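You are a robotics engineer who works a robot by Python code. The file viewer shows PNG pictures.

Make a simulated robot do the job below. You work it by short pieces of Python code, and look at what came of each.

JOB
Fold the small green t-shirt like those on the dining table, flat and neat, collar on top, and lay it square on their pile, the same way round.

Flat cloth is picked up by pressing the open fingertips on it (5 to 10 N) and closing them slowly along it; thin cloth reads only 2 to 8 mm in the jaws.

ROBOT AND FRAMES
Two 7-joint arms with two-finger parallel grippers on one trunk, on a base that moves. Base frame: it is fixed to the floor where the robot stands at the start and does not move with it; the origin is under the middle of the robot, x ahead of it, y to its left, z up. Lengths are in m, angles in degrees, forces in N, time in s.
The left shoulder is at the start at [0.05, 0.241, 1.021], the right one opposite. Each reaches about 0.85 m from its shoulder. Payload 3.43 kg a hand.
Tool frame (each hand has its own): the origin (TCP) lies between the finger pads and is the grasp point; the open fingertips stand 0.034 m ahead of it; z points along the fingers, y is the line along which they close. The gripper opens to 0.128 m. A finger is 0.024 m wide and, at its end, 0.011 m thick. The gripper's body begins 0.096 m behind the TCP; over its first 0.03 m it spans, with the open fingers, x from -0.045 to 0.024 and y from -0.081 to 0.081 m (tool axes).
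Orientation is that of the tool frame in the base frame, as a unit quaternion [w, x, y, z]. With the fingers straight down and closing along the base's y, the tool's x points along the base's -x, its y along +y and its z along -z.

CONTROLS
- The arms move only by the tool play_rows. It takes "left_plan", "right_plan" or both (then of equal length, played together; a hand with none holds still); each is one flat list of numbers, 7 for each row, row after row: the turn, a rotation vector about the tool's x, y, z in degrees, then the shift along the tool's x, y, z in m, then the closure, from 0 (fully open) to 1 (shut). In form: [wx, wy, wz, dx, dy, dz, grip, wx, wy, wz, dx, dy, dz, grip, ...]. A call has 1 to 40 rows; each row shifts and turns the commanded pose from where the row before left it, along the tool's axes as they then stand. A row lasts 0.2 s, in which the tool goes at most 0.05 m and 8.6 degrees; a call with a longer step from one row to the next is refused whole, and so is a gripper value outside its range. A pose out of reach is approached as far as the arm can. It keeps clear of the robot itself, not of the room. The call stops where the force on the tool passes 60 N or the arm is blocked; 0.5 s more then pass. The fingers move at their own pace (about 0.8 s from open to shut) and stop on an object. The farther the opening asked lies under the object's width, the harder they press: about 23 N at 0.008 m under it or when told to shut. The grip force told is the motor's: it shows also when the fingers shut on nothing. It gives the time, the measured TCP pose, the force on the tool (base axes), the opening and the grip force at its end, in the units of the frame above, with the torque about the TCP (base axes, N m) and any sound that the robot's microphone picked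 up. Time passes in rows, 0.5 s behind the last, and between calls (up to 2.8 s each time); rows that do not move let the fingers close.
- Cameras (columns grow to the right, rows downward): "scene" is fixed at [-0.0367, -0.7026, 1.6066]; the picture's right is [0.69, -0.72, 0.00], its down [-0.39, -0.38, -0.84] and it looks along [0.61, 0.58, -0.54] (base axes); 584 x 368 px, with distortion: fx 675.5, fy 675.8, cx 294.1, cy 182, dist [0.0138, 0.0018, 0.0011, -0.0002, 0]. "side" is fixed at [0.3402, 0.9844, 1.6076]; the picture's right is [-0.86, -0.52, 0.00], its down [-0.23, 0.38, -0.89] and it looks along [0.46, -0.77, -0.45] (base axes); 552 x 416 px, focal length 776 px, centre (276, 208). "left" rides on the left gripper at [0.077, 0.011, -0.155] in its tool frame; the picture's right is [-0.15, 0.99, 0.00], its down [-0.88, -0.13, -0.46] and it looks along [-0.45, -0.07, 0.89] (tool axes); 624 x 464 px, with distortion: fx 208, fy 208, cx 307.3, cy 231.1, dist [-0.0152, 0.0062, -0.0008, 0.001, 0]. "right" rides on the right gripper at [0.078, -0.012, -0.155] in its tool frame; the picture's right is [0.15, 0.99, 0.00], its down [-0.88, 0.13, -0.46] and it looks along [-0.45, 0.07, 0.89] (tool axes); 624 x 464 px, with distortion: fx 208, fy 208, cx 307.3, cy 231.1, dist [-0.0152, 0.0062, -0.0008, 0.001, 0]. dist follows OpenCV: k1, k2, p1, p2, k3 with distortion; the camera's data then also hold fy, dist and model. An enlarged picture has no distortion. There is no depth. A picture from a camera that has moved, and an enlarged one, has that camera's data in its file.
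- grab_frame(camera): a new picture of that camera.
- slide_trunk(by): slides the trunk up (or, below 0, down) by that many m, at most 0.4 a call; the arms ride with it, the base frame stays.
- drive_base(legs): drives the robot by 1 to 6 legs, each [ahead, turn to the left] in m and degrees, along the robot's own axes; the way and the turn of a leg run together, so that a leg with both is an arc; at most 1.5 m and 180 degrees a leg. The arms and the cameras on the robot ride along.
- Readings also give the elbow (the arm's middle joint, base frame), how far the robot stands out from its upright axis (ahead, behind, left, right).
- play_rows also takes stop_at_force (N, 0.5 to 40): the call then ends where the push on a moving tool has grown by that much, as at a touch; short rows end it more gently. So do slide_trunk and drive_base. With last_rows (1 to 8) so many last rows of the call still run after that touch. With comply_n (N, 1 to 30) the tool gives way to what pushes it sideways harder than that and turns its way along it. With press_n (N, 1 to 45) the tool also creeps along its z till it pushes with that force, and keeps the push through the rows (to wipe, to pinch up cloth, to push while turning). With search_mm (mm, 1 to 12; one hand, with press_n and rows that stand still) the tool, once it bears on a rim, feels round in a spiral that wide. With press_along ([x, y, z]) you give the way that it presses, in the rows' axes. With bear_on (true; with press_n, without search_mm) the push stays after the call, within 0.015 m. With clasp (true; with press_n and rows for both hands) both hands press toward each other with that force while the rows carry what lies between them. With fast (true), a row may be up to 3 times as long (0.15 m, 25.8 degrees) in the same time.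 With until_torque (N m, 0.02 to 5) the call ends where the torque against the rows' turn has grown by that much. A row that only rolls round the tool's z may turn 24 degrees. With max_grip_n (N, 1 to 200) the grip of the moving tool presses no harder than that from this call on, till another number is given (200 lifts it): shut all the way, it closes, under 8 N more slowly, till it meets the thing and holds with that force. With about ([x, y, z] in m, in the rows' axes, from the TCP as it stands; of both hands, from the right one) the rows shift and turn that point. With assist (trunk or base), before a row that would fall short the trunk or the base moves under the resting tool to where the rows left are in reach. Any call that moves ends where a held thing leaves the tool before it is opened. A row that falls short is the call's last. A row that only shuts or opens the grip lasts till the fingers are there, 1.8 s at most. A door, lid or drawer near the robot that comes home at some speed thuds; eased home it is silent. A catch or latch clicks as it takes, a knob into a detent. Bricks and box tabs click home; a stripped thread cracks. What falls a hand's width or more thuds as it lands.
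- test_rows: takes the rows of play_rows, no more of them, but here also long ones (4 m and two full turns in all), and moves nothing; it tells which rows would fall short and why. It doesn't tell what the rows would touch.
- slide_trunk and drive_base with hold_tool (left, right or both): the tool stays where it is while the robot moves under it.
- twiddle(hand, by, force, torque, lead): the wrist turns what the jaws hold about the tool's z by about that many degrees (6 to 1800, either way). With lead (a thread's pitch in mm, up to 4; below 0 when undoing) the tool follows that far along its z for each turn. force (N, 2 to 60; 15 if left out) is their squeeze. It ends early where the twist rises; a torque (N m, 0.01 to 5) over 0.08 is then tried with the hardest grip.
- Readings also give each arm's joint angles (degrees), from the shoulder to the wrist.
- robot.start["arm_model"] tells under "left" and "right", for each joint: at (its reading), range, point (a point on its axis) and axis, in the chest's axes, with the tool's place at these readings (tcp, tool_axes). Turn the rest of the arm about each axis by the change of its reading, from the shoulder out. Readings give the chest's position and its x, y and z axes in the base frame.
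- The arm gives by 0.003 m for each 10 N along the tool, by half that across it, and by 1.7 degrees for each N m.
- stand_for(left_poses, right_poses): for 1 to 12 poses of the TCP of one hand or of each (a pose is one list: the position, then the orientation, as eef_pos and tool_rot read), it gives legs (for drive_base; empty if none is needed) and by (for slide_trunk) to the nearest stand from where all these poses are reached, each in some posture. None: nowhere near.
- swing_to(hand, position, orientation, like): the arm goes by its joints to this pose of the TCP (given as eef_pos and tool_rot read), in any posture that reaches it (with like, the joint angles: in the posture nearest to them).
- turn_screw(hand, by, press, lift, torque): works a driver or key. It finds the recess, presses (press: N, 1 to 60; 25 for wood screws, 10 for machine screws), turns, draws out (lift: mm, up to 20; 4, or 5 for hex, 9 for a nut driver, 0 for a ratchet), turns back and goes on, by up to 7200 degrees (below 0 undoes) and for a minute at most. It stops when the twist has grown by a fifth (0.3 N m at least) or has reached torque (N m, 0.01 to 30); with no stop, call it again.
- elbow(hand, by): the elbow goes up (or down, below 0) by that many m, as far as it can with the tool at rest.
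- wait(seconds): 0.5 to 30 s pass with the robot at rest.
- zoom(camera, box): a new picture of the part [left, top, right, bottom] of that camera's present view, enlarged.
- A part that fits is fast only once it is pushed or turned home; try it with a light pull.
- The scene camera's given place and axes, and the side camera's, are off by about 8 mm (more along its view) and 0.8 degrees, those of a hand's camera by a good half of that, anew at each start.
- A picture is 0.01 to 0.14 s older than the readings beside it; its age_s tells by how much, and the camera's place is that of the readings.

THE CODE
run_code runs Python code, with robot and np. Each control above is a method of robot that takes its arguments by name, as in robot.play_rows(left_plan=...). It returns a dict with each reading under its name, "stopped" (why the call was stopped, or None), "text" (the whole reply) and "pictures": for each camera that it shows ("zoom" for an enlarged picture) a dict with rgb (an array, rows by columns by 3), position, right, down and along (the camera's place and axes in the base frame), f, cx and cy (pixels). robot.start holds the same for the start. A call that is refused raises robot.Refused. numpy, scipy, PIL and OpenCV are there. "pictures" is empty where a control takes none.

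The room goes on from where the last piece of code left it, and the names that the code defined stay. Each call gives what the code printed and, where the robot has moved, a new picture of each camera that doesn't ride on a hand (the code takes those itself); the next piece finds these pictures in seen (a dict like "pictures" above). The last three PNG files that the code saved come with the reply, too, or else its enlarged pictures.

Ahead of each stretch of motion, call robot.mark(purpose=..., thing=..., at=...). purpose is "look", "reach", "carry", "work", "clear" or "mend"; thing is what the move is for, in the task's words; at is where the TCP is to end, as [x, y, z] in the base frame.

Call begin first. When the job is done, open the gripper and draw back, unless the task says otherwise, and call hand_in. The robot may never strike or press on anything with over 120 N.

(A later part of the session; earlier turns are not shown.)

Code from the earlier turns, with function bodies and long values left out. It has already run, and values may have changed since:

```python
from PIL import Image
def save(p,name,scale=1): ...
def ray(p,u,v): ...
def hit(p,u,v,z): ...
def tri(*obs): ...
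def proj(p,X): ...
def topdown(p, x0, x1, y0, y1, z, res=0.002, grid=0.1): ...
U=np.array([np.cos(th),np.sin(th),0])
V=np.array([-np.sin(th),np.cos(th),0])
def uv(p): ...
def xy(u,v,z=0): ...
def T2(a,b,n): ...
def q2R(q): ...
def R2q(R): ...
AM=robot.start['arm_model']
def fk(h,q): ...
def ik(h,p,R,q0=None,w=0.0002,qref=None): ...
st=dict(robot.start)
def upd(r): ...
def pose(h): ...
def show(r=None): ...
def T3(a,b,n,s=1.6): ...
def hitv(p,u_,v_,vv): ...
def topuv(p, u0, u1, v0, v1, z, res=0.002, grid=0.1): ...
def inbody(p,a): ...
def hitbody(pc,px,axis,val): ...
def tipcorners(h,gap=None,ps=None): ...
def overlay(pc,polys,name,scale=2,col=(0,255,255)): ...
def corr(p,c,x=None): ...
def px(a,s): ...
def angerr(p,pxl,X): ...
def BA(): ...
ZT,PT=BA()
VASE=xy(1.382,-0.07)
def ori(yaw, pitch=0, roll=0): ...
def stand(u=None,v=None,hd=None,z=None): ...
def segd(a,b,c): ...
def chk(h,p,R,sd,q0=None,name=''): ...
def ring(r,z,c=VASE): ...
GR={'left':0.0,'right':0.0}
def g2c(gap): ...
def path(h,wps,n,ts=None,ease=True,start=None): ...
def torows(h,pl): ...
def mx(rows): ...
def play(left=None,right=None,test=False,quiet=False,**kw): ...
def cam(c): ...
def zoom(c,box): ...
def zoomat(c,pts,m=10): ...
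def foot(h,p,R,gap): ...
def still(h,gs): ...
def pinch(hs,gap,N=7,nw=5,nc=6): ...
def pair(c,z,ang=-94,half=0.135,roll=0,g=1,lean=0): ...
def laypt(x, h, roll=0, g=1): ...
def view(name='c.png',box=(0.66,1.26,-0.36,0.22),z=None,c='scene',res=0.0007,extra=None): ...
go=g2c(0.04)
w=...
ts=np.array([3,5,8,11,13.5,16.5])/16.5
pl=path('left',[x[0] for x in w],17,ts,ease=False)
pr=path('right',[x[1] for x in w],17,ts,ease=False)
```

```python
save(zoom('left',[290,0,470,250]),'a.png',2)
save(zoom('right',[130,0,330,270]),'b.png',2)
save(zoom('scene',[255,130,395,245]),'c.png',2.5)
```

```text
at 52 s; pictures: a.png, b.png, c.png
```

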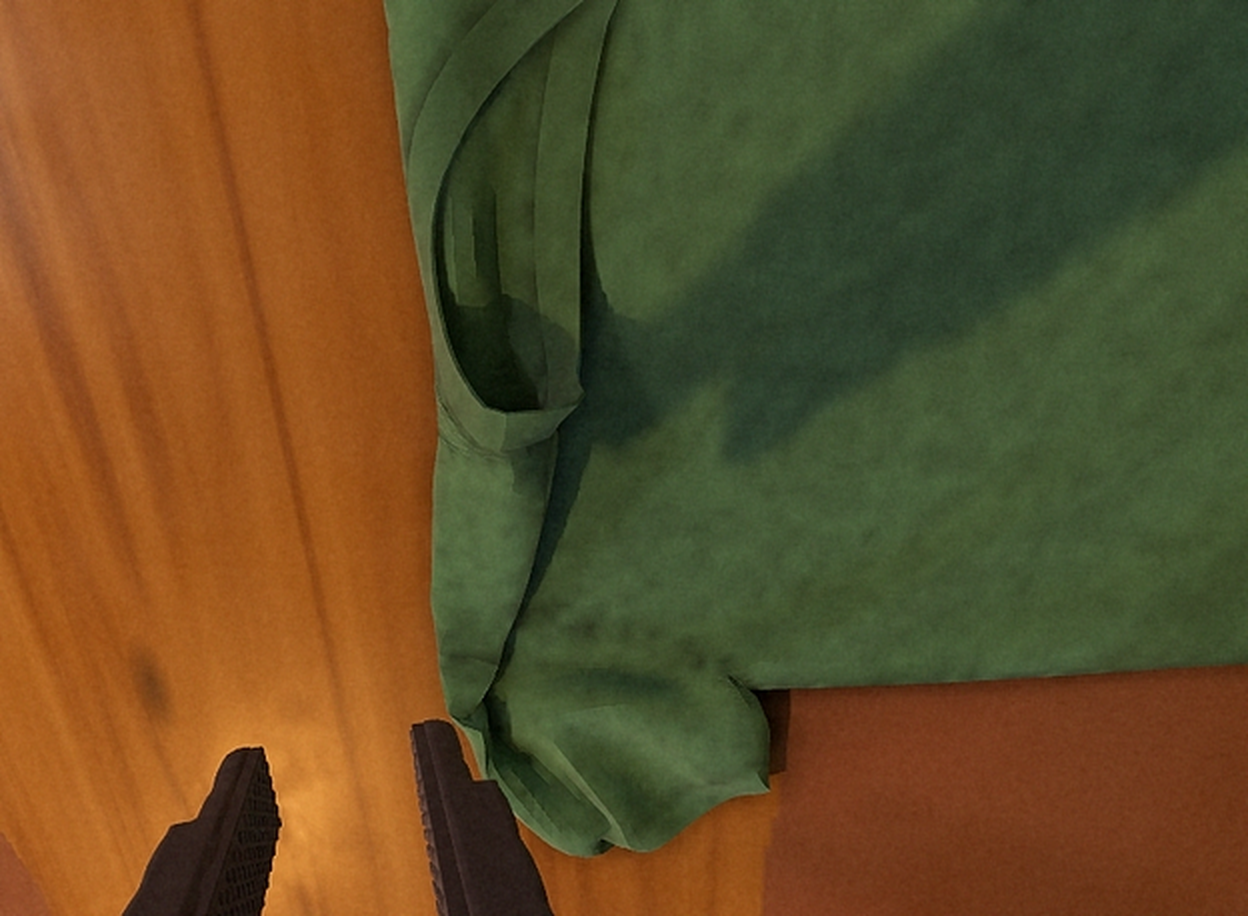

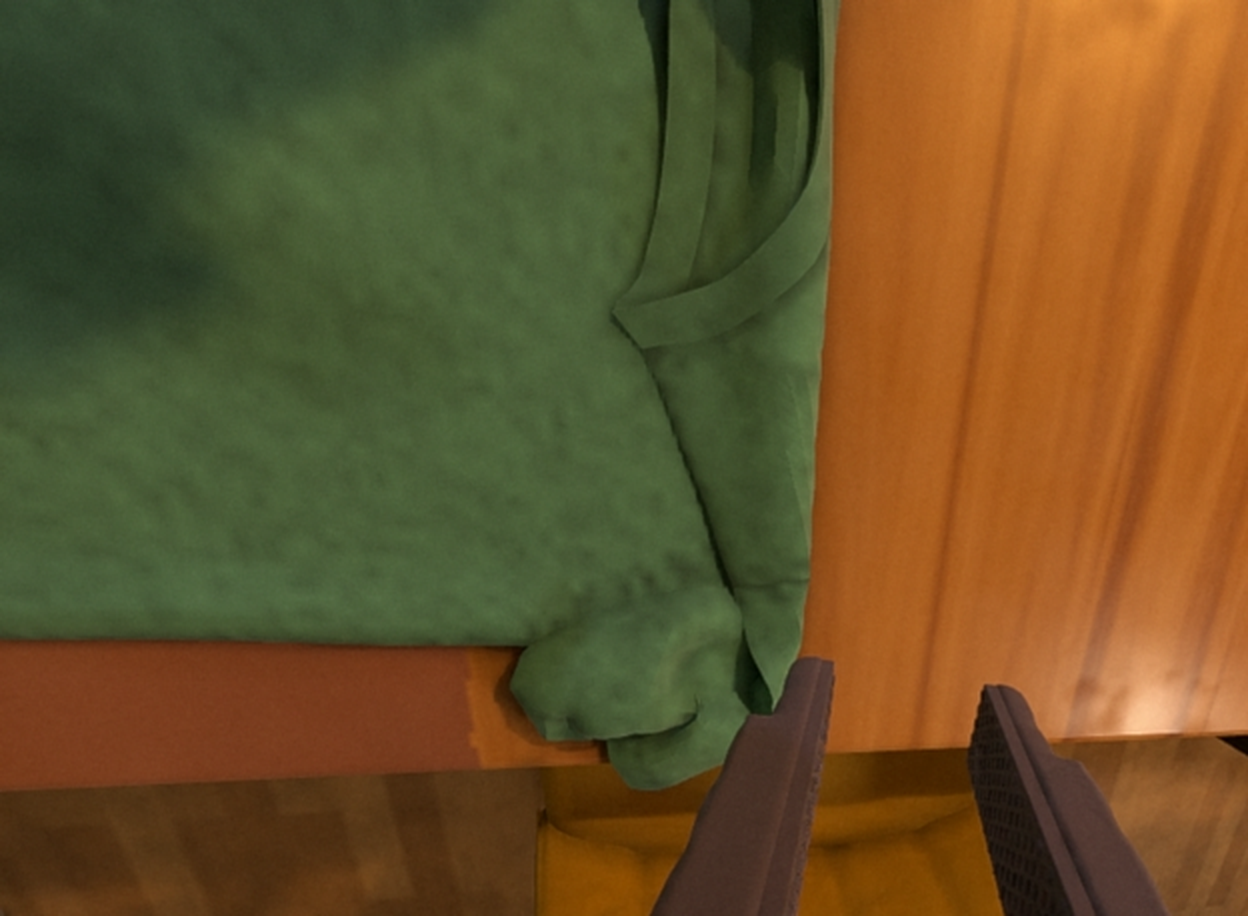

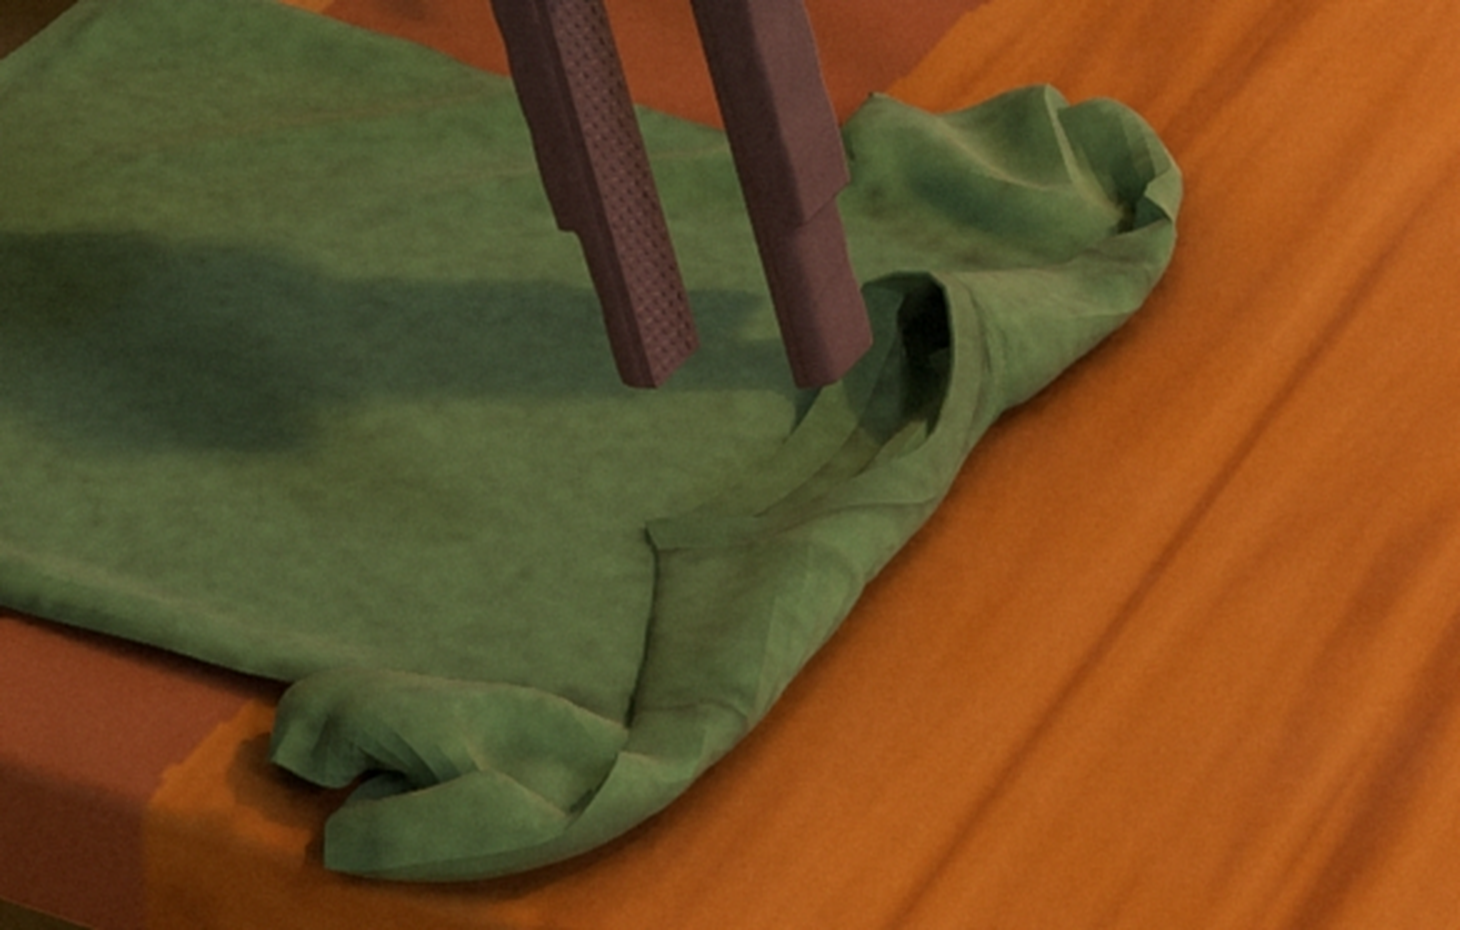

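```python
a_=zoom('left',[290,0,470,250]); b_=zoom('right',[130,0,330,270]); c_=zoom('scene',[255,130,395,245])
def T(n,*o):
    x,e=tri(*[(p,*px(q,s)) for p,q,s in o]); print(n,uv(x),'h %.3f'%(x[2]-ZT),e); return x
T('near corner',(b_,(612,314),2),(c_,(647,524),2.5))
T('near band/shoulder',(b_,(642,348),2),(c_,(659,549),2.5))
T('near shoulder seam',(b_,(730,590),2),(c_,(633,708),2.5))
T('far corner',(a_,(583,397),2),(c_,(865,287),2.5))
T('far band inner',(a_,(503,411),2),(c_,(932,274),2.5))
T('near sleeve tip',(b_,(610,765),2),(c_,(326,866),2.5))
T('near sleeve low',(b_,(548,740),2),(c_,(272,760),2.5))
T('far sleeve low',(a_,(770,790),2),(c_,(873,95),2.5))
T('far sleeve mid',(a_,(625,848),2),(c_,(1050,86),2.5))
# back collar edge: left-camera curve against right-camera curve and scene curve
for q in [(614,5),(600,60),(588,140),(582,220),(580,300)]:
    o,d=ray(a_,*px(q,2)); 
    print(q,[ (round(h,3),np.round((proj(c_,o+d*(ZT+h-o[2])/d[2])[0]+.5)*2.5),np.round((proj(b_,o+d*(ZT+h-o[2])/d[2])[0]+.5)*2)) for h in (0.005,0.015,0.025)],uv(o+d*(ZT+0.015-o[2])/d[2]))
Image.fromarray(np.hstack([topuv(p,0.72,1.22,-0.30,-0.05,ZT+0.012,0.0006,0.05) for p in (cam('left'),cam('right'))])).save('a.png')
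Image.fromarray(topuv(c_,0.72,1.22,-0.30,-0.05,ZT+0.012,0.0006,0.05)).save('b.png')
```

```text
near corner [ 0.9045 -0.167   0.7673] h 0.009 [0.0002, 0.0002]
near band/shoulder [ 0.8958 -0.1751  0.7667] h 0.008 [0.0003, 0.0003]
near shoulder seam [ 0.8176 -0.2018  0.7721] h 0.014 [0.0003, 0.0003]
far corner [ 1.0072 -0.1895  0.7937] h 0.035 [0.0003, 0.0003]
far band inner [ 1.0054 -0.211   0.8048] h 0.046 [0.001, 0.001]
near sleeve tip [ 0.7381 -0.1508  0.7583] h -0.000 [0.0013, 0.0013]
near sleeve low [ 0.757  -0.1279  0.7714] h 0.013 [0.0007, 0.0007]
far sleeve low [ 1.1522 -0.1345  0.7696] h 0.011 [0.0006, 0.0006]
far sleeve mid [ 1.1697 -0.1871  0.7773] h 0.019 [0.0014, 0.0014]
(614, 5) [(0.005, array([690., 524.]), array([637., 278.])), (0.015, array([695., 488.]), array([637., 262.])), (0.025, array([701., 452.]), array([636., 243.]))] [ 0.9186 -0.1753  0.7735]
(600, 60) [(0.005, array([719., 510.]), array([649., 242.])), (0.015, array([723., 474.]), array([649., 225.])), (0.025, array([728., 439.]), array([648., 206.]))] [ 0.9282 -0.1796  0.7735]
(588, 140) [(0.005, array([757., 485.]), array([661., 179.])), (0.015, array([760., 450.]), array([661., 161.])), (0.025, array([763., 416.]), array([660., 140.]))] [ 0.9439 -0.1841  0.7735]
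(582, 220) [(0.005, array([793., 456.]), array([668., 103.])), (0.015, array([795., 423.]), array([668.,  83.])), (0.025, array([797., 389.]), array([667.,  61.]))] [ 0.9614 -0.1873  0.7735]
(580, 300) [(0.005, array([827., 423.]), array([672.,  12.])), (0.015, array([829., 391.]), array([672., -10.])), (0.025, array([830., 359.]), array([672., -34.]))] [ 0.9807 -0.1895  0.7735]
at 52 s; pictures: a.png, b.png
```

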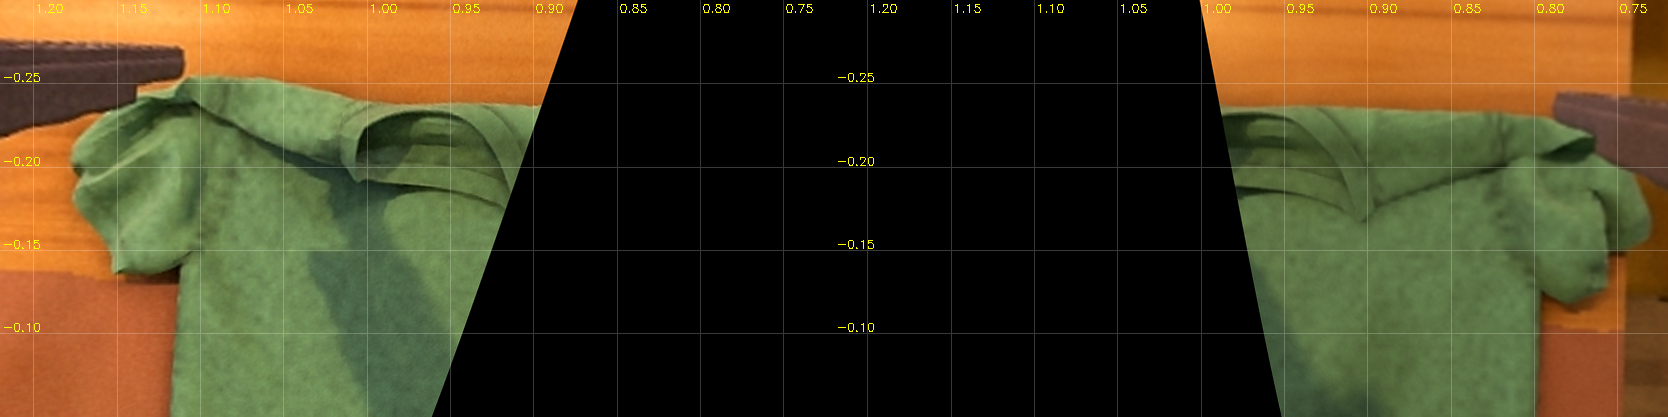

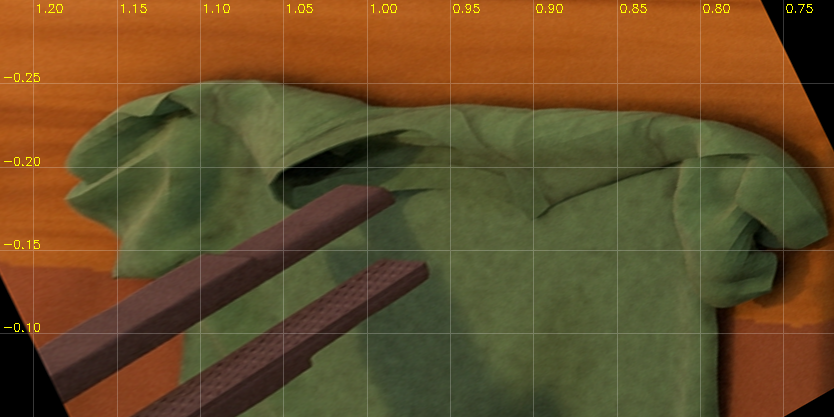

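```python
def tip(u,v,z,R,gap,x=None):
    # pose whose lowest fingertip edge is at height z, with the middle of the fingertips above (u,v)
    pts=np.array([[a,b,0.034] for a in(-0.0115,0.0115) for b in(-gap/2-0.009,gap/2+0.009)])@R.T
    c=R@np.array([0,0,0.034]); p=xy(u,v,0)-c*[1,1,0]; p[2]=z-pts[:,2].min()
    return (p,R,g2c(gap))
ZC=0.762   # top of two pressed layers
RA=ori(-94-90,-30)
print('anchor z axis',RA[:,2]@np.c_[U,V])
wl=[tip(1.03,-0.17,0.885,ori(-60,18),0.06),tip(0.956,-0.150,ZC+0.03,ori(-93,30),0.088)]
wr=[tip(0.86,-0.03,0.87,ori(-184,-20),0.02),tip(0.968,0.075,ZC+0.02,RA,0.02)]
pl=path('left',wl,16);pr=path('right',wr,16)
play(pl,pr,test=True)
sd=stand(); q=st['left_joint angles']
for i in range(3,16,4): q=chk('left',pl[i][0],pl[i][1],sd,q,str(i))
def chain(h,segs):
    out=[];s=None
    for seg in segs:
        out+=path(h,seg[0],seg[1],start=s,**(seg[2] if len(seg)>2 else {})); s=out[-1]
    return out
swl=[([tip(0.956,-0.156,ZC+0.0015,ori(-93,30),0.088)],3),([tip(0.950,-0.31,ZC+0.0015,ori(-93,38),0.088)],14,dict(ease=False))]
swr=[([tip(0.968,0.075,ZC-0.0025,RA,0.02)],3),([tip(0.969,0.097,ZC-0.0025,RA,0.02)],14,dict(ease=False))]
play(chain('left',[(wl,16)]+swl),chain('right',[(wr,16)]+swr),test=True)
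```

```text
anchor z axis [ 0.4988 -0.0349]
[(7.3, 0.0229), (3.9, 0.0266)] every row is in reach
3 left err 0.000 0.0 q [ 106.   17. -116.   51.  -72.   69.  -91.] elb [1.147 0.144 1.174] wr body [0.612 0.181 0.046] vase 0.284
7 left err 0.000 0.0 q [ 110.   18. -118.   67.  -78.   70. -104.] elb [1.151 0.153 1.196] wr body [0.569 0.136 0.046] vase 0.308
11 left err 0.000 0.0 q [ 111.   20. -120.   84.  -90.   60. -111.] elb [1.164 0.161 1.2  ] wr body [0.51  0.108 0.009] vase 0.316
15 left err 0.000 0.0 q [ 105.   21. -123.   94. -109.   47. -109.] elb [1.17  0.154 1.168] wr body [ 0.467  0.103 -0.07 ] vase 0.309
[(7.3, 0.0229), (3.9, 0.0266)] every row is in reach
at 52 s; pictures: scene, side
```

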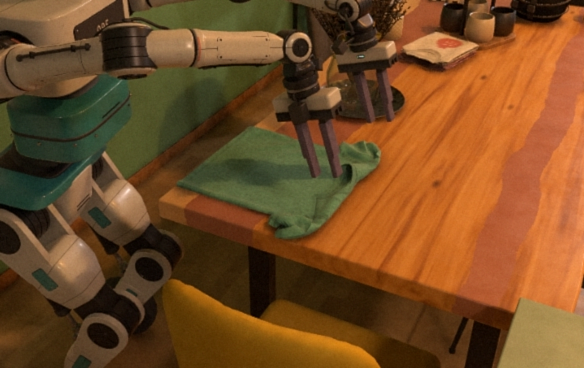

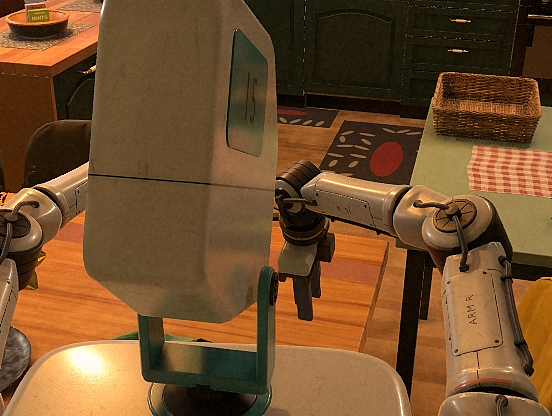

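```python
def spheres(h,p,R,g,pts):
    gap=0.128*(1-g); out=[]
    for s in(-1,1):
        for z in np.linspace(0.022,-0.09,7): out.append((p+R@np.array([0,s*(gap/2+0.007),z]),0.013))
    for y in np.linspace(-0.06,0.06,5):
        for z in(-0.115,-0.135): out.append((p+R@np.array([0,y,z]),0.029))
    out.append((p+R@np.array([-0.03,0,-0.13]),0.028))
    out.append((p+R@np.array([0.083,0.011 if h=='left' else -0.011,-0.166]),0.028))
    for z in(-0.17,-0.2): out.append((p+R@np.array([0,0,z]),0.042))
    for t in np.linspace(0,1,7): out.append((pts[5]*(1-t)+pts[3]*t,0.045 if t<0.9 else 0.06))
    for t in np.linspace(0.15,1,6): out.append((pts[3]*(1-t)+pts[1]*t,0.05))
    return np.array([o[0] for o in out]),np.array([o[1] for o in out])
OBS=[(VASE+[0,0,z],r) for z,r in((0.83,0.08),(0.9,0.07))]
for z,r in((0.97,0.07),(1.02,0.10),(1.06,0.115),(1.1,0.10)):
    OBS+= [(VASE+[r*np.cos(a),r*np.sin(a),z],0.025) for a in np.linspace(0,2*np.pi,16,endpoint=False)]
OBS+=[(xy(1.285,-0.11,0.965),0.055),(xy(1.252,-0.15,0.967),0.012),(xy(1.245,-0.105,0.94),0.012),(VASE+[0,0,1.09],0.09)]
def clear(pl=None,pr=None,sd=None,step=2,qs=None):
    c,ax=stand() if sd is None else sd
    n=len(pl if pl is not None else pr)
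    q={h:st[h+'_joint angles'] for h in('left','right')} if qs is None else dict(qs)
    OC=np.array([o[0] for o in OBS]);OR=np.array([o[1] for o in OBS])
    best={'arms':(9,0),'obs':(9,0),'ik':(0,0)}
    for i in sorted(set(list(range(0,n,step))+[n-1])):
        sp={}
        for h,pp in(('left',pl),('right',pr)):
            p,R,g=pp[i] if pp is not None else (*pose(h),GR[h])
            q[h],e,ea=ik(h,ax@(p-c),ax@R,q[h],w=0.0004,qref=0.85*np.array(q[h])+0.15*np.array(AM[h]['at'])*[1,1,1,1,1,1,0]+0.15*np.array(q[h])*[0,0,0,0,0,0,1])
            if e>best['ik'][0]: best['ik']=(round(e,4),i,h)
            sp[h]=spheres(h,p,R,g,fk(h,q[h])[2]@ax+c)
            d=(np.linalg.norm(sp[h][0][:,None]-OC[None],axis=2)-sp[h][1][:,None]-OR[None])
            if d.min()<best['obs'][0]: best['obs']=(round(d.min(),3),i,h,int(np.unravel_index(d.argmin(),d.shape)[0]))
        d=(np.linalg.norm(sp['left'][0][:,None]-sp['right'][0][None],axis=2)-sp['left'][1][:,None]-sp['right'][1][None])
        if d.min()<best['arms'][0]: best['arms']=(round(d.min(),3),i,tuple(int(k) for k in np.unravel_index(d.argmin(),d.shape)))
    print(best,{h:np.round(v) for h,v in q.items()}); return q
clear(chain('left',[(wl,16)]+swl),chain('right',[(wr,16)]+swr))
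```

```text
{'arms': (np.float64(0.03), 18, (25, 22)), 'obs': (np.float64(0.108), 20, 'left', 34), 'ik': (np.float64(0.0), 32, 'right')} {'left': array([  84.,    4., -107.,   44., -106.,   41., -140.]), 'right': array([  84.,   13., -103.,  111., -116.,   52.,   31.])}
at 52 s; pictures: none, as the robot has not moved
```

```python
robot.mark(purpose='mend',thing='green t-shirt',at=list(pl[-1][0]))
r=play(pl,pr)
save(zoom('left',[200,60,420,300]),'a.png',1.6)
save(zoom('scene',[160,80,440,260]),'b.png',2)
```

```text
t 55.9 stopped None base [0.6127, 0.6398, -62.2] uv [0.7767 0.4259] chest z 1.1003 out [0.62, 0.28, 0.4, 0.34]
  left tcp uv [ 0.9566 -0.1332  0.8262] F [1.4, 0.2, 4.3] gap 0.0885 gf 0.1 elb uv [1.1642 0.154  1.176 ] q [107.0, 20.0, -126.0, 94.0, -107.0, 45.2, -108.4]
  right tcp uv [0.9511 0.0763 0.8167] F [-0.4, -2.1, -1.9] gap 0.0198 gf 0.1 elb uv [0.5707 0.0277 1.156 ] q [102.0, 9.5, -116.5, 109.2, -103.5, 36.3, 32.2]
at 56 s; pictures: scene, side, a.png, b.png
```

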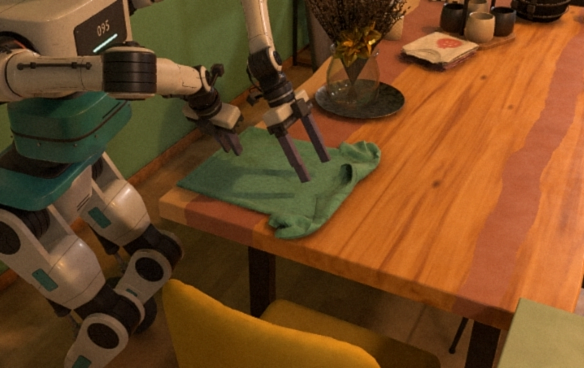

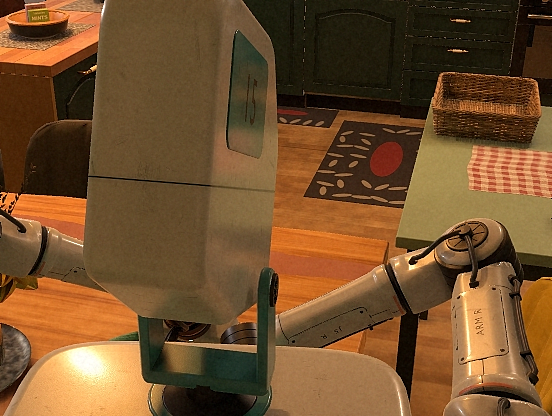

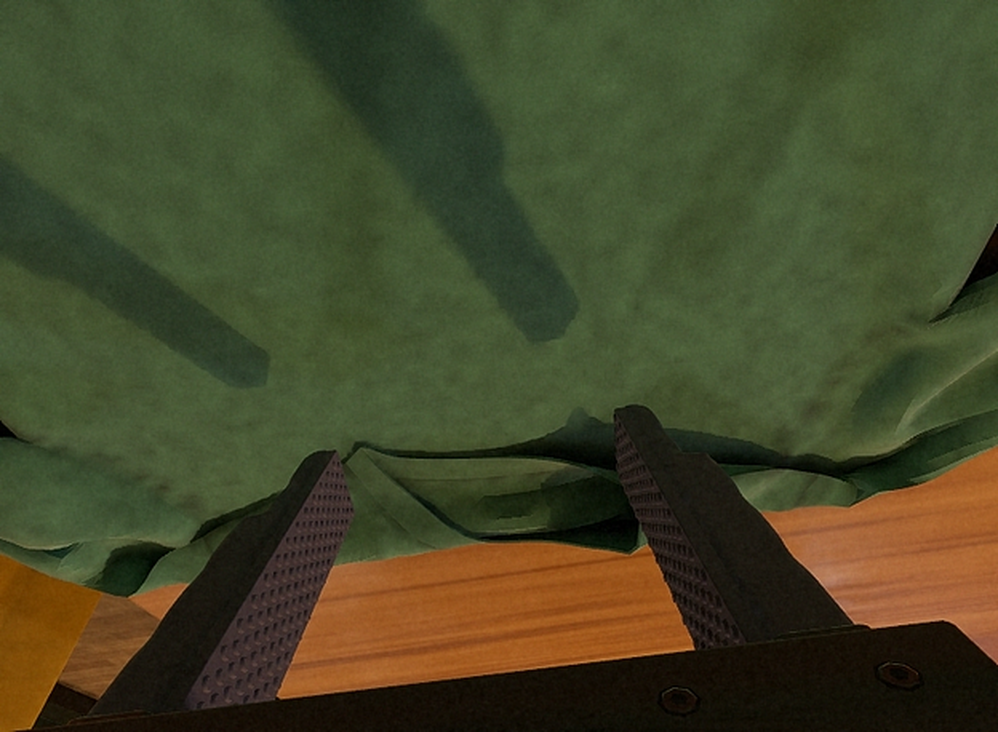

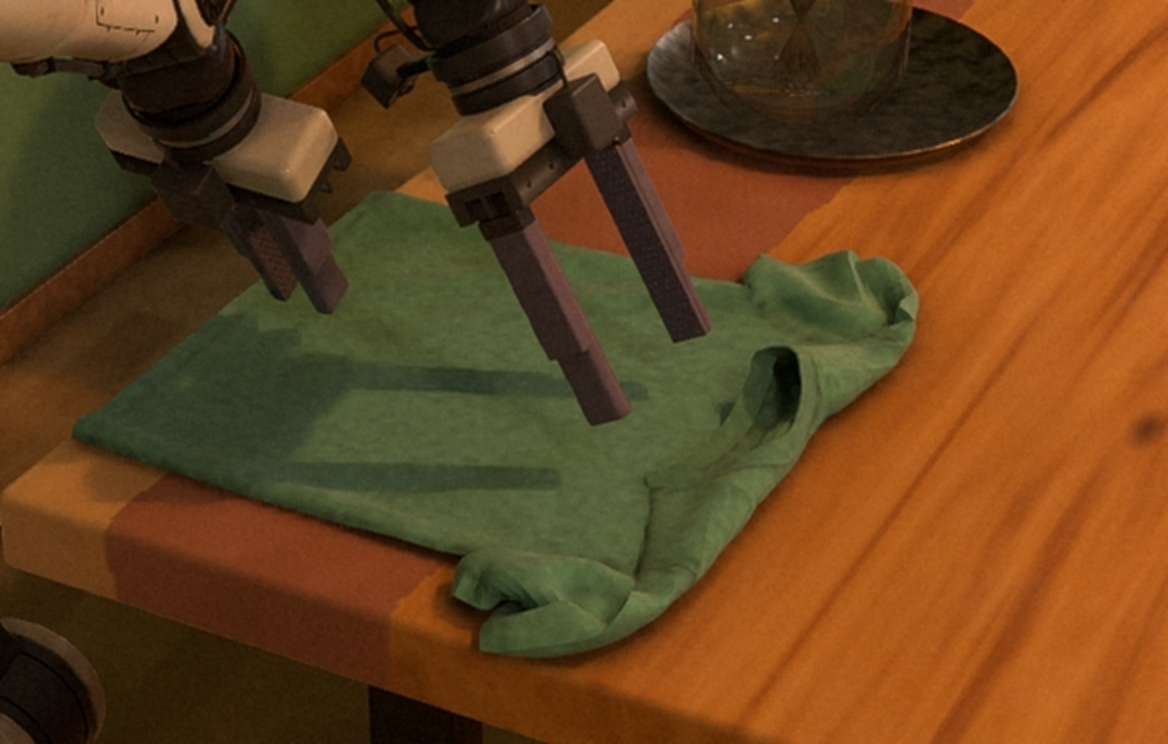

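```python
pl=chain('left',swl);pr=chain('right',swr)
robot.mark(purpose='mend',thing='green t-shirt',at=list(pl[-1][0]))
r=play(pl,pr)
save(cam('left'),'a.png',1.6)
save(zoom('scene',[160,80,440,260]),'b.png',2); Z=view()
```

```text
t 59.6 stopped None base [0.6127, 0.6398, -62.2] uv [0.7767 0.4259] chest z 1.1025 out [0.78, 0.28, 0.31, 0.33]
  left tcp uv [ 0.9511 -0.2892  0.7978] F [0.5, 3.3, 2.6] gap 0.0885 gf 0.0 elb uv [1.0741 0.1143 1.085 ] q [88.5, 2.2, -119.1, 44.2, -95.6, 36.8, -138.0]
  right tcp uv [0.9528 0.0967 0.7973] F [-0.3, -3.5, 4.3] gap 0.0198 gf 0.1 elb uv [0.5796 0.0259 1.14  ] q [98.6, 8.0, -117.4, 111.1, -113.0, 36.8, 40.0]
at 60 s; pictures: scene, side, a.png, b.png, c.png
```

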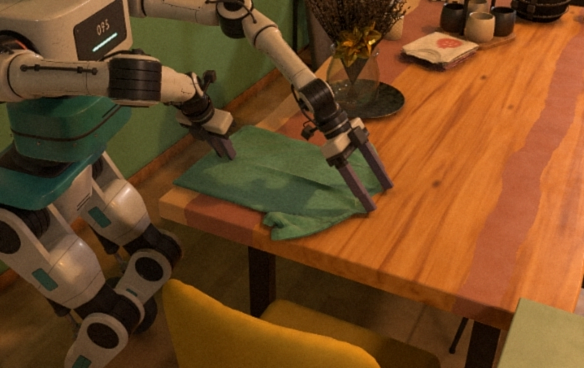

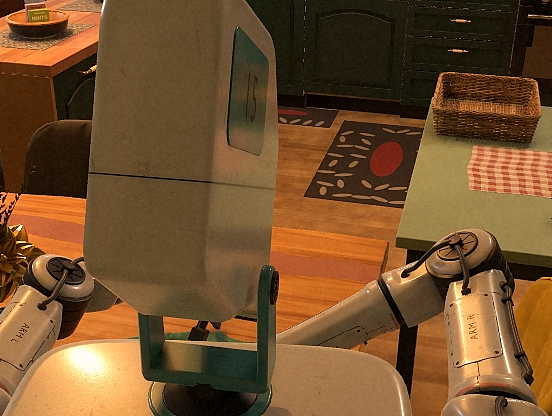

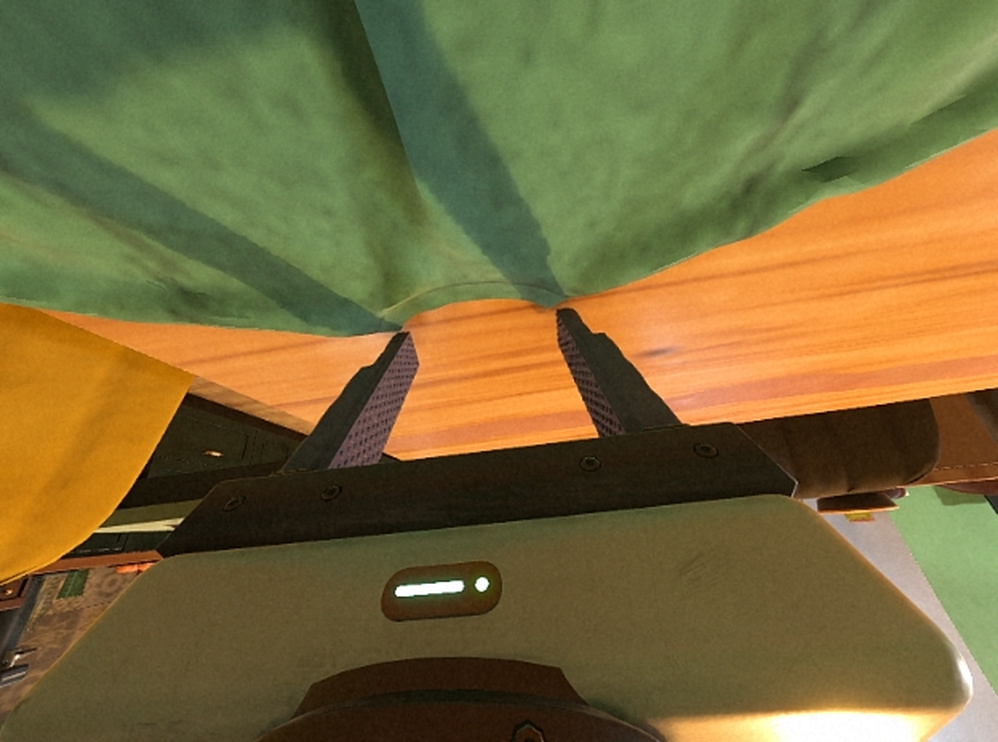

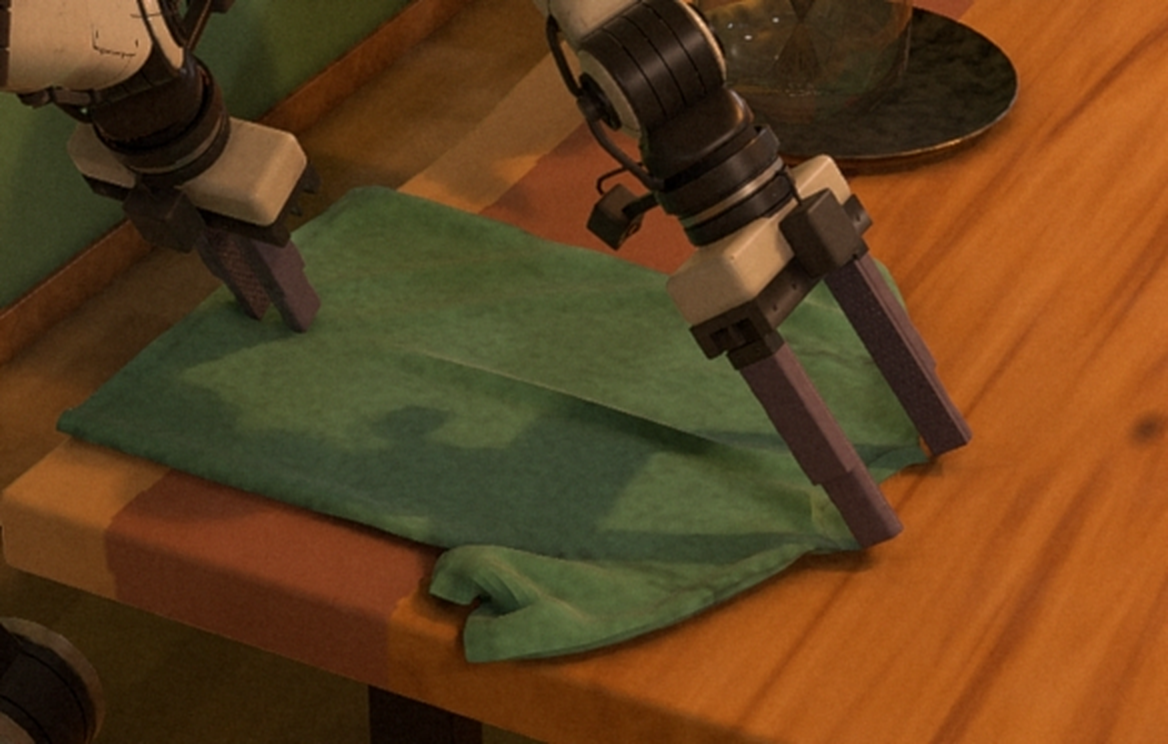

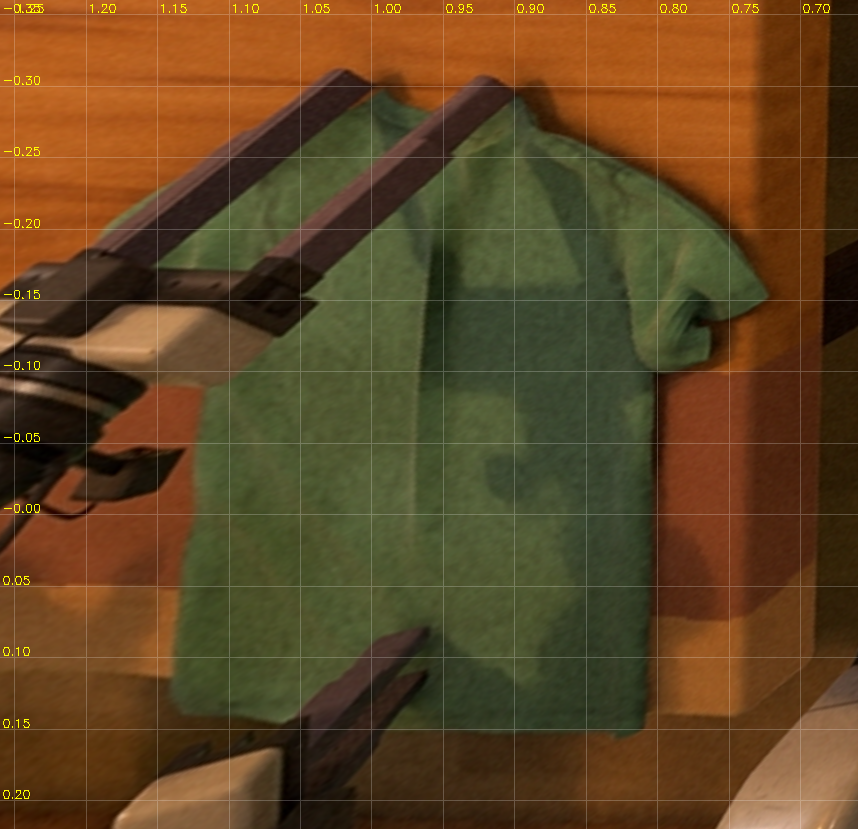

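```python
wl=[tip(0.950,-0.305,ZC+0.035,ori(-93,36),0.088),tip(0.985,-0.10,0.90,ori(-93,15),0.04)]
wr=[tip(0.962,0.097,ZC+0.04,RA,0.02),tip(0.80,-0.02,0.89,ori(-135,-10),0.03),tip(0.745,-0.13,0.89,ori(-100,0),0.04)]
pl=path('left',wl,17);pr=path('right',wr,17)
play(pl,pr,test=True); clear(pl,pr)
robot.mark(purpose='reach',thing='green t-shirt',at=list(pr[-1][0]))
r=play(pl,pr)
save(cam('right'),'a.png',1.6)
save(zoom('scene',[160,80,440,260]),'b.png',2); Z=view()
```

```text
[(1.8, 0.0208), (7.1, 0.0335)] every row is in reach
{'arms': (np.float64(0.043), 12, (14, 22)), 'obs': (np.float64(0.142), 12, 'left', 34), 'ik': (np.float64(0.0), 16, 'right')} {'left': array([ 109.,   29., -105.,   91.,  -85.,   74., -132.]), 'right': array([ 103.,   24., -100.,   76.,  -77.,   88., -109.])}
t 63.7 stopped None base [0.6127, 0.6398, -62.2] uv [0.7767 0.4259] chest z 1.1005 out [0.59, 0.28, 0.44, 0.42]
  left tcp uv [ 0.9865 -0.0906  0.9354] F [-0.4, 0.4, 2.6] gap 0.0416 gf 0.1 elb uv [1.1947 0.1874 1.213 ] q [115.0, 27.4, -113.5, 91.5, -78.7, 67.9, -133.0]
  right tcp uv [ 0.7441 -0.1294  0.9211] F [-0.7, -1.5, -0.3] gap 0.0397 gf 0.1 elb uv [0.4959 0.0366 1.178 ] q [106.4, 23.4, -106.0, 75.6, -72.9, 85.4, -110.1]
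at 64 s; pictures: scene, side, a.png, b.png, c.png
```

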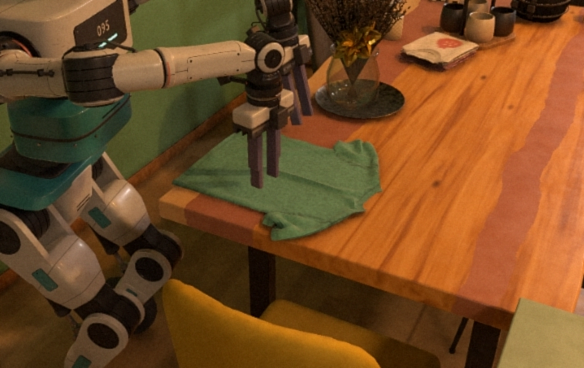

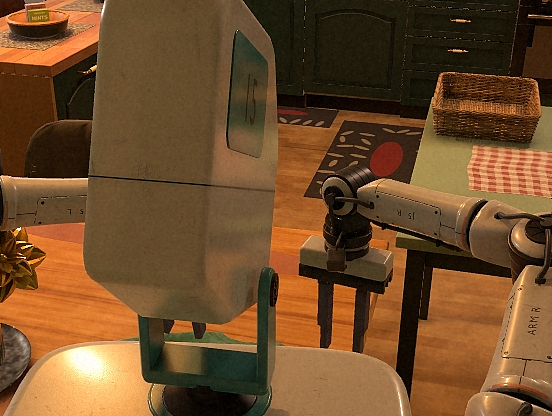

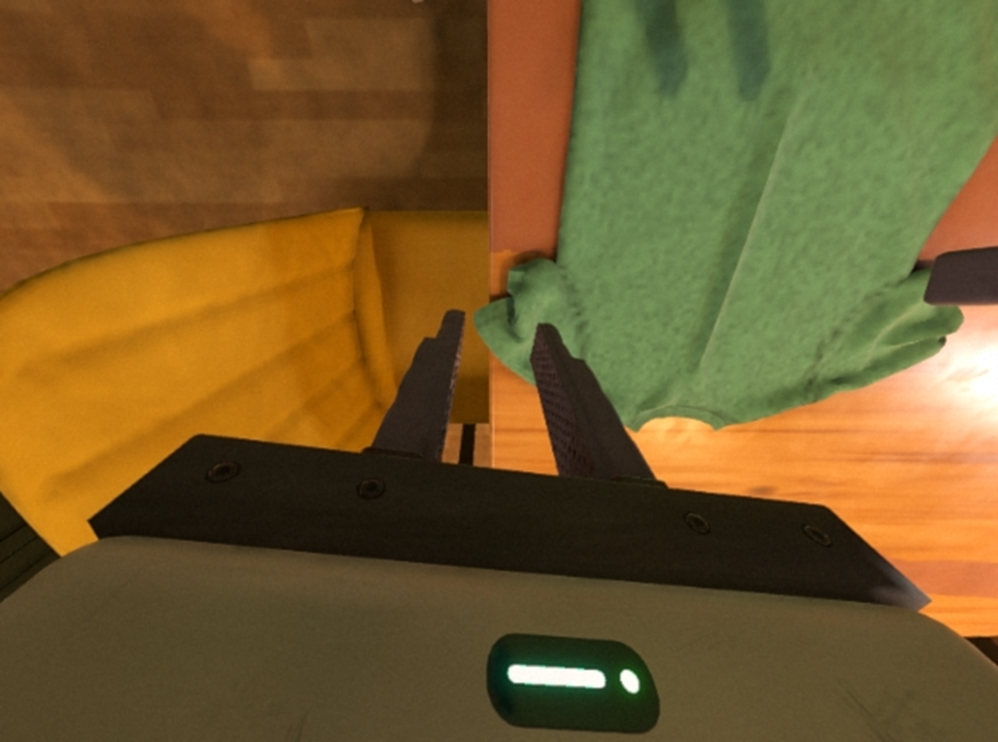

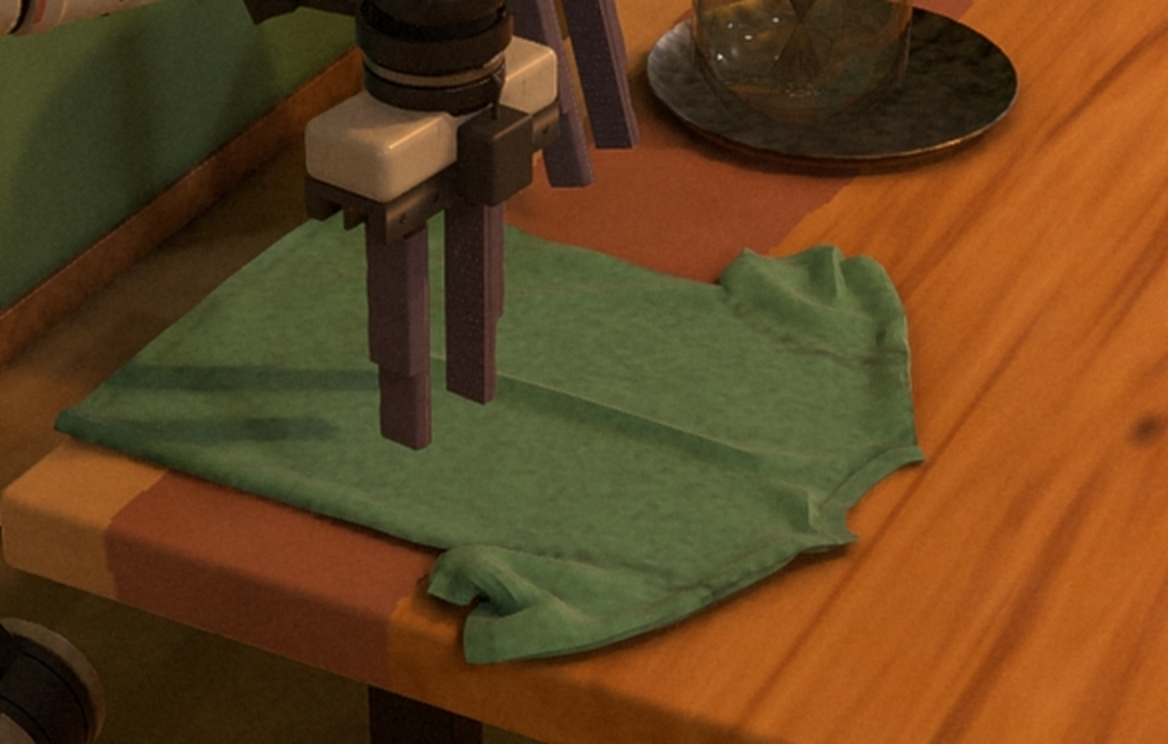

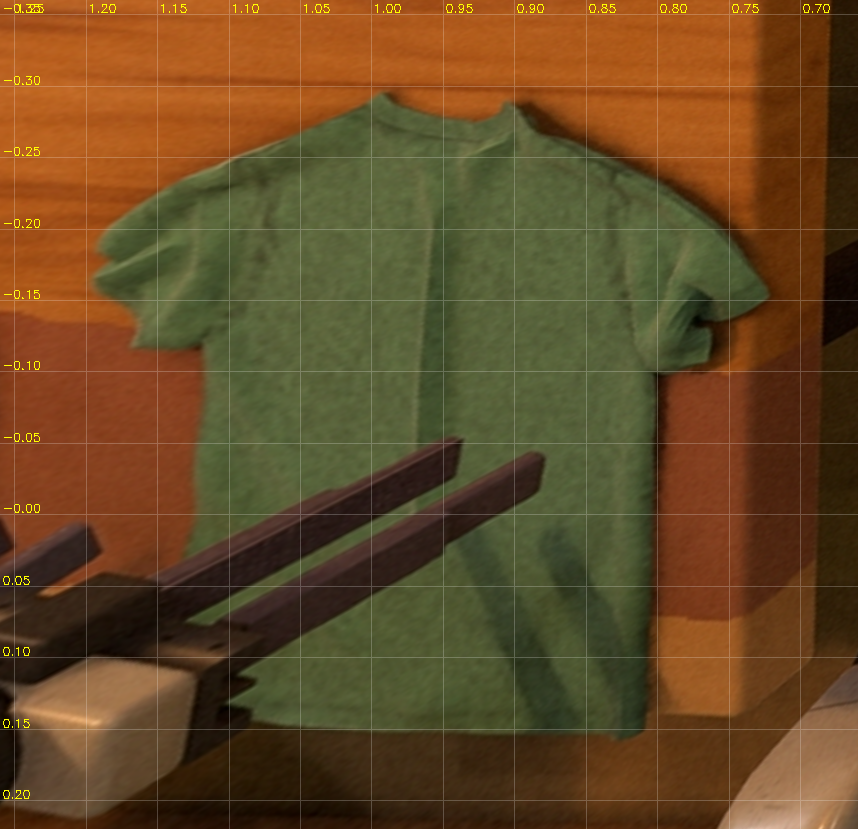

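```python
a_=zoom('right',[280,140,380,260]); c_=zoom('scene',[255,200,325,248])
save(a_,'a.png',1.6);save(c_,'b.png',2)
Rr=zoom('right',[270,0,624,290])
Image.fromarray(np.hstack([topuv(a_,0.70,0.86,-0.27,-0.07,ZT+0.005,0.00025,0.02),topuv(c_,0.70,0.86,-0.27,-0.07,ZT+0.005,0.00025,0.02)])).save('c.png')
```

```text
at 64 s; pictures: a.png, b.png, c.png
```

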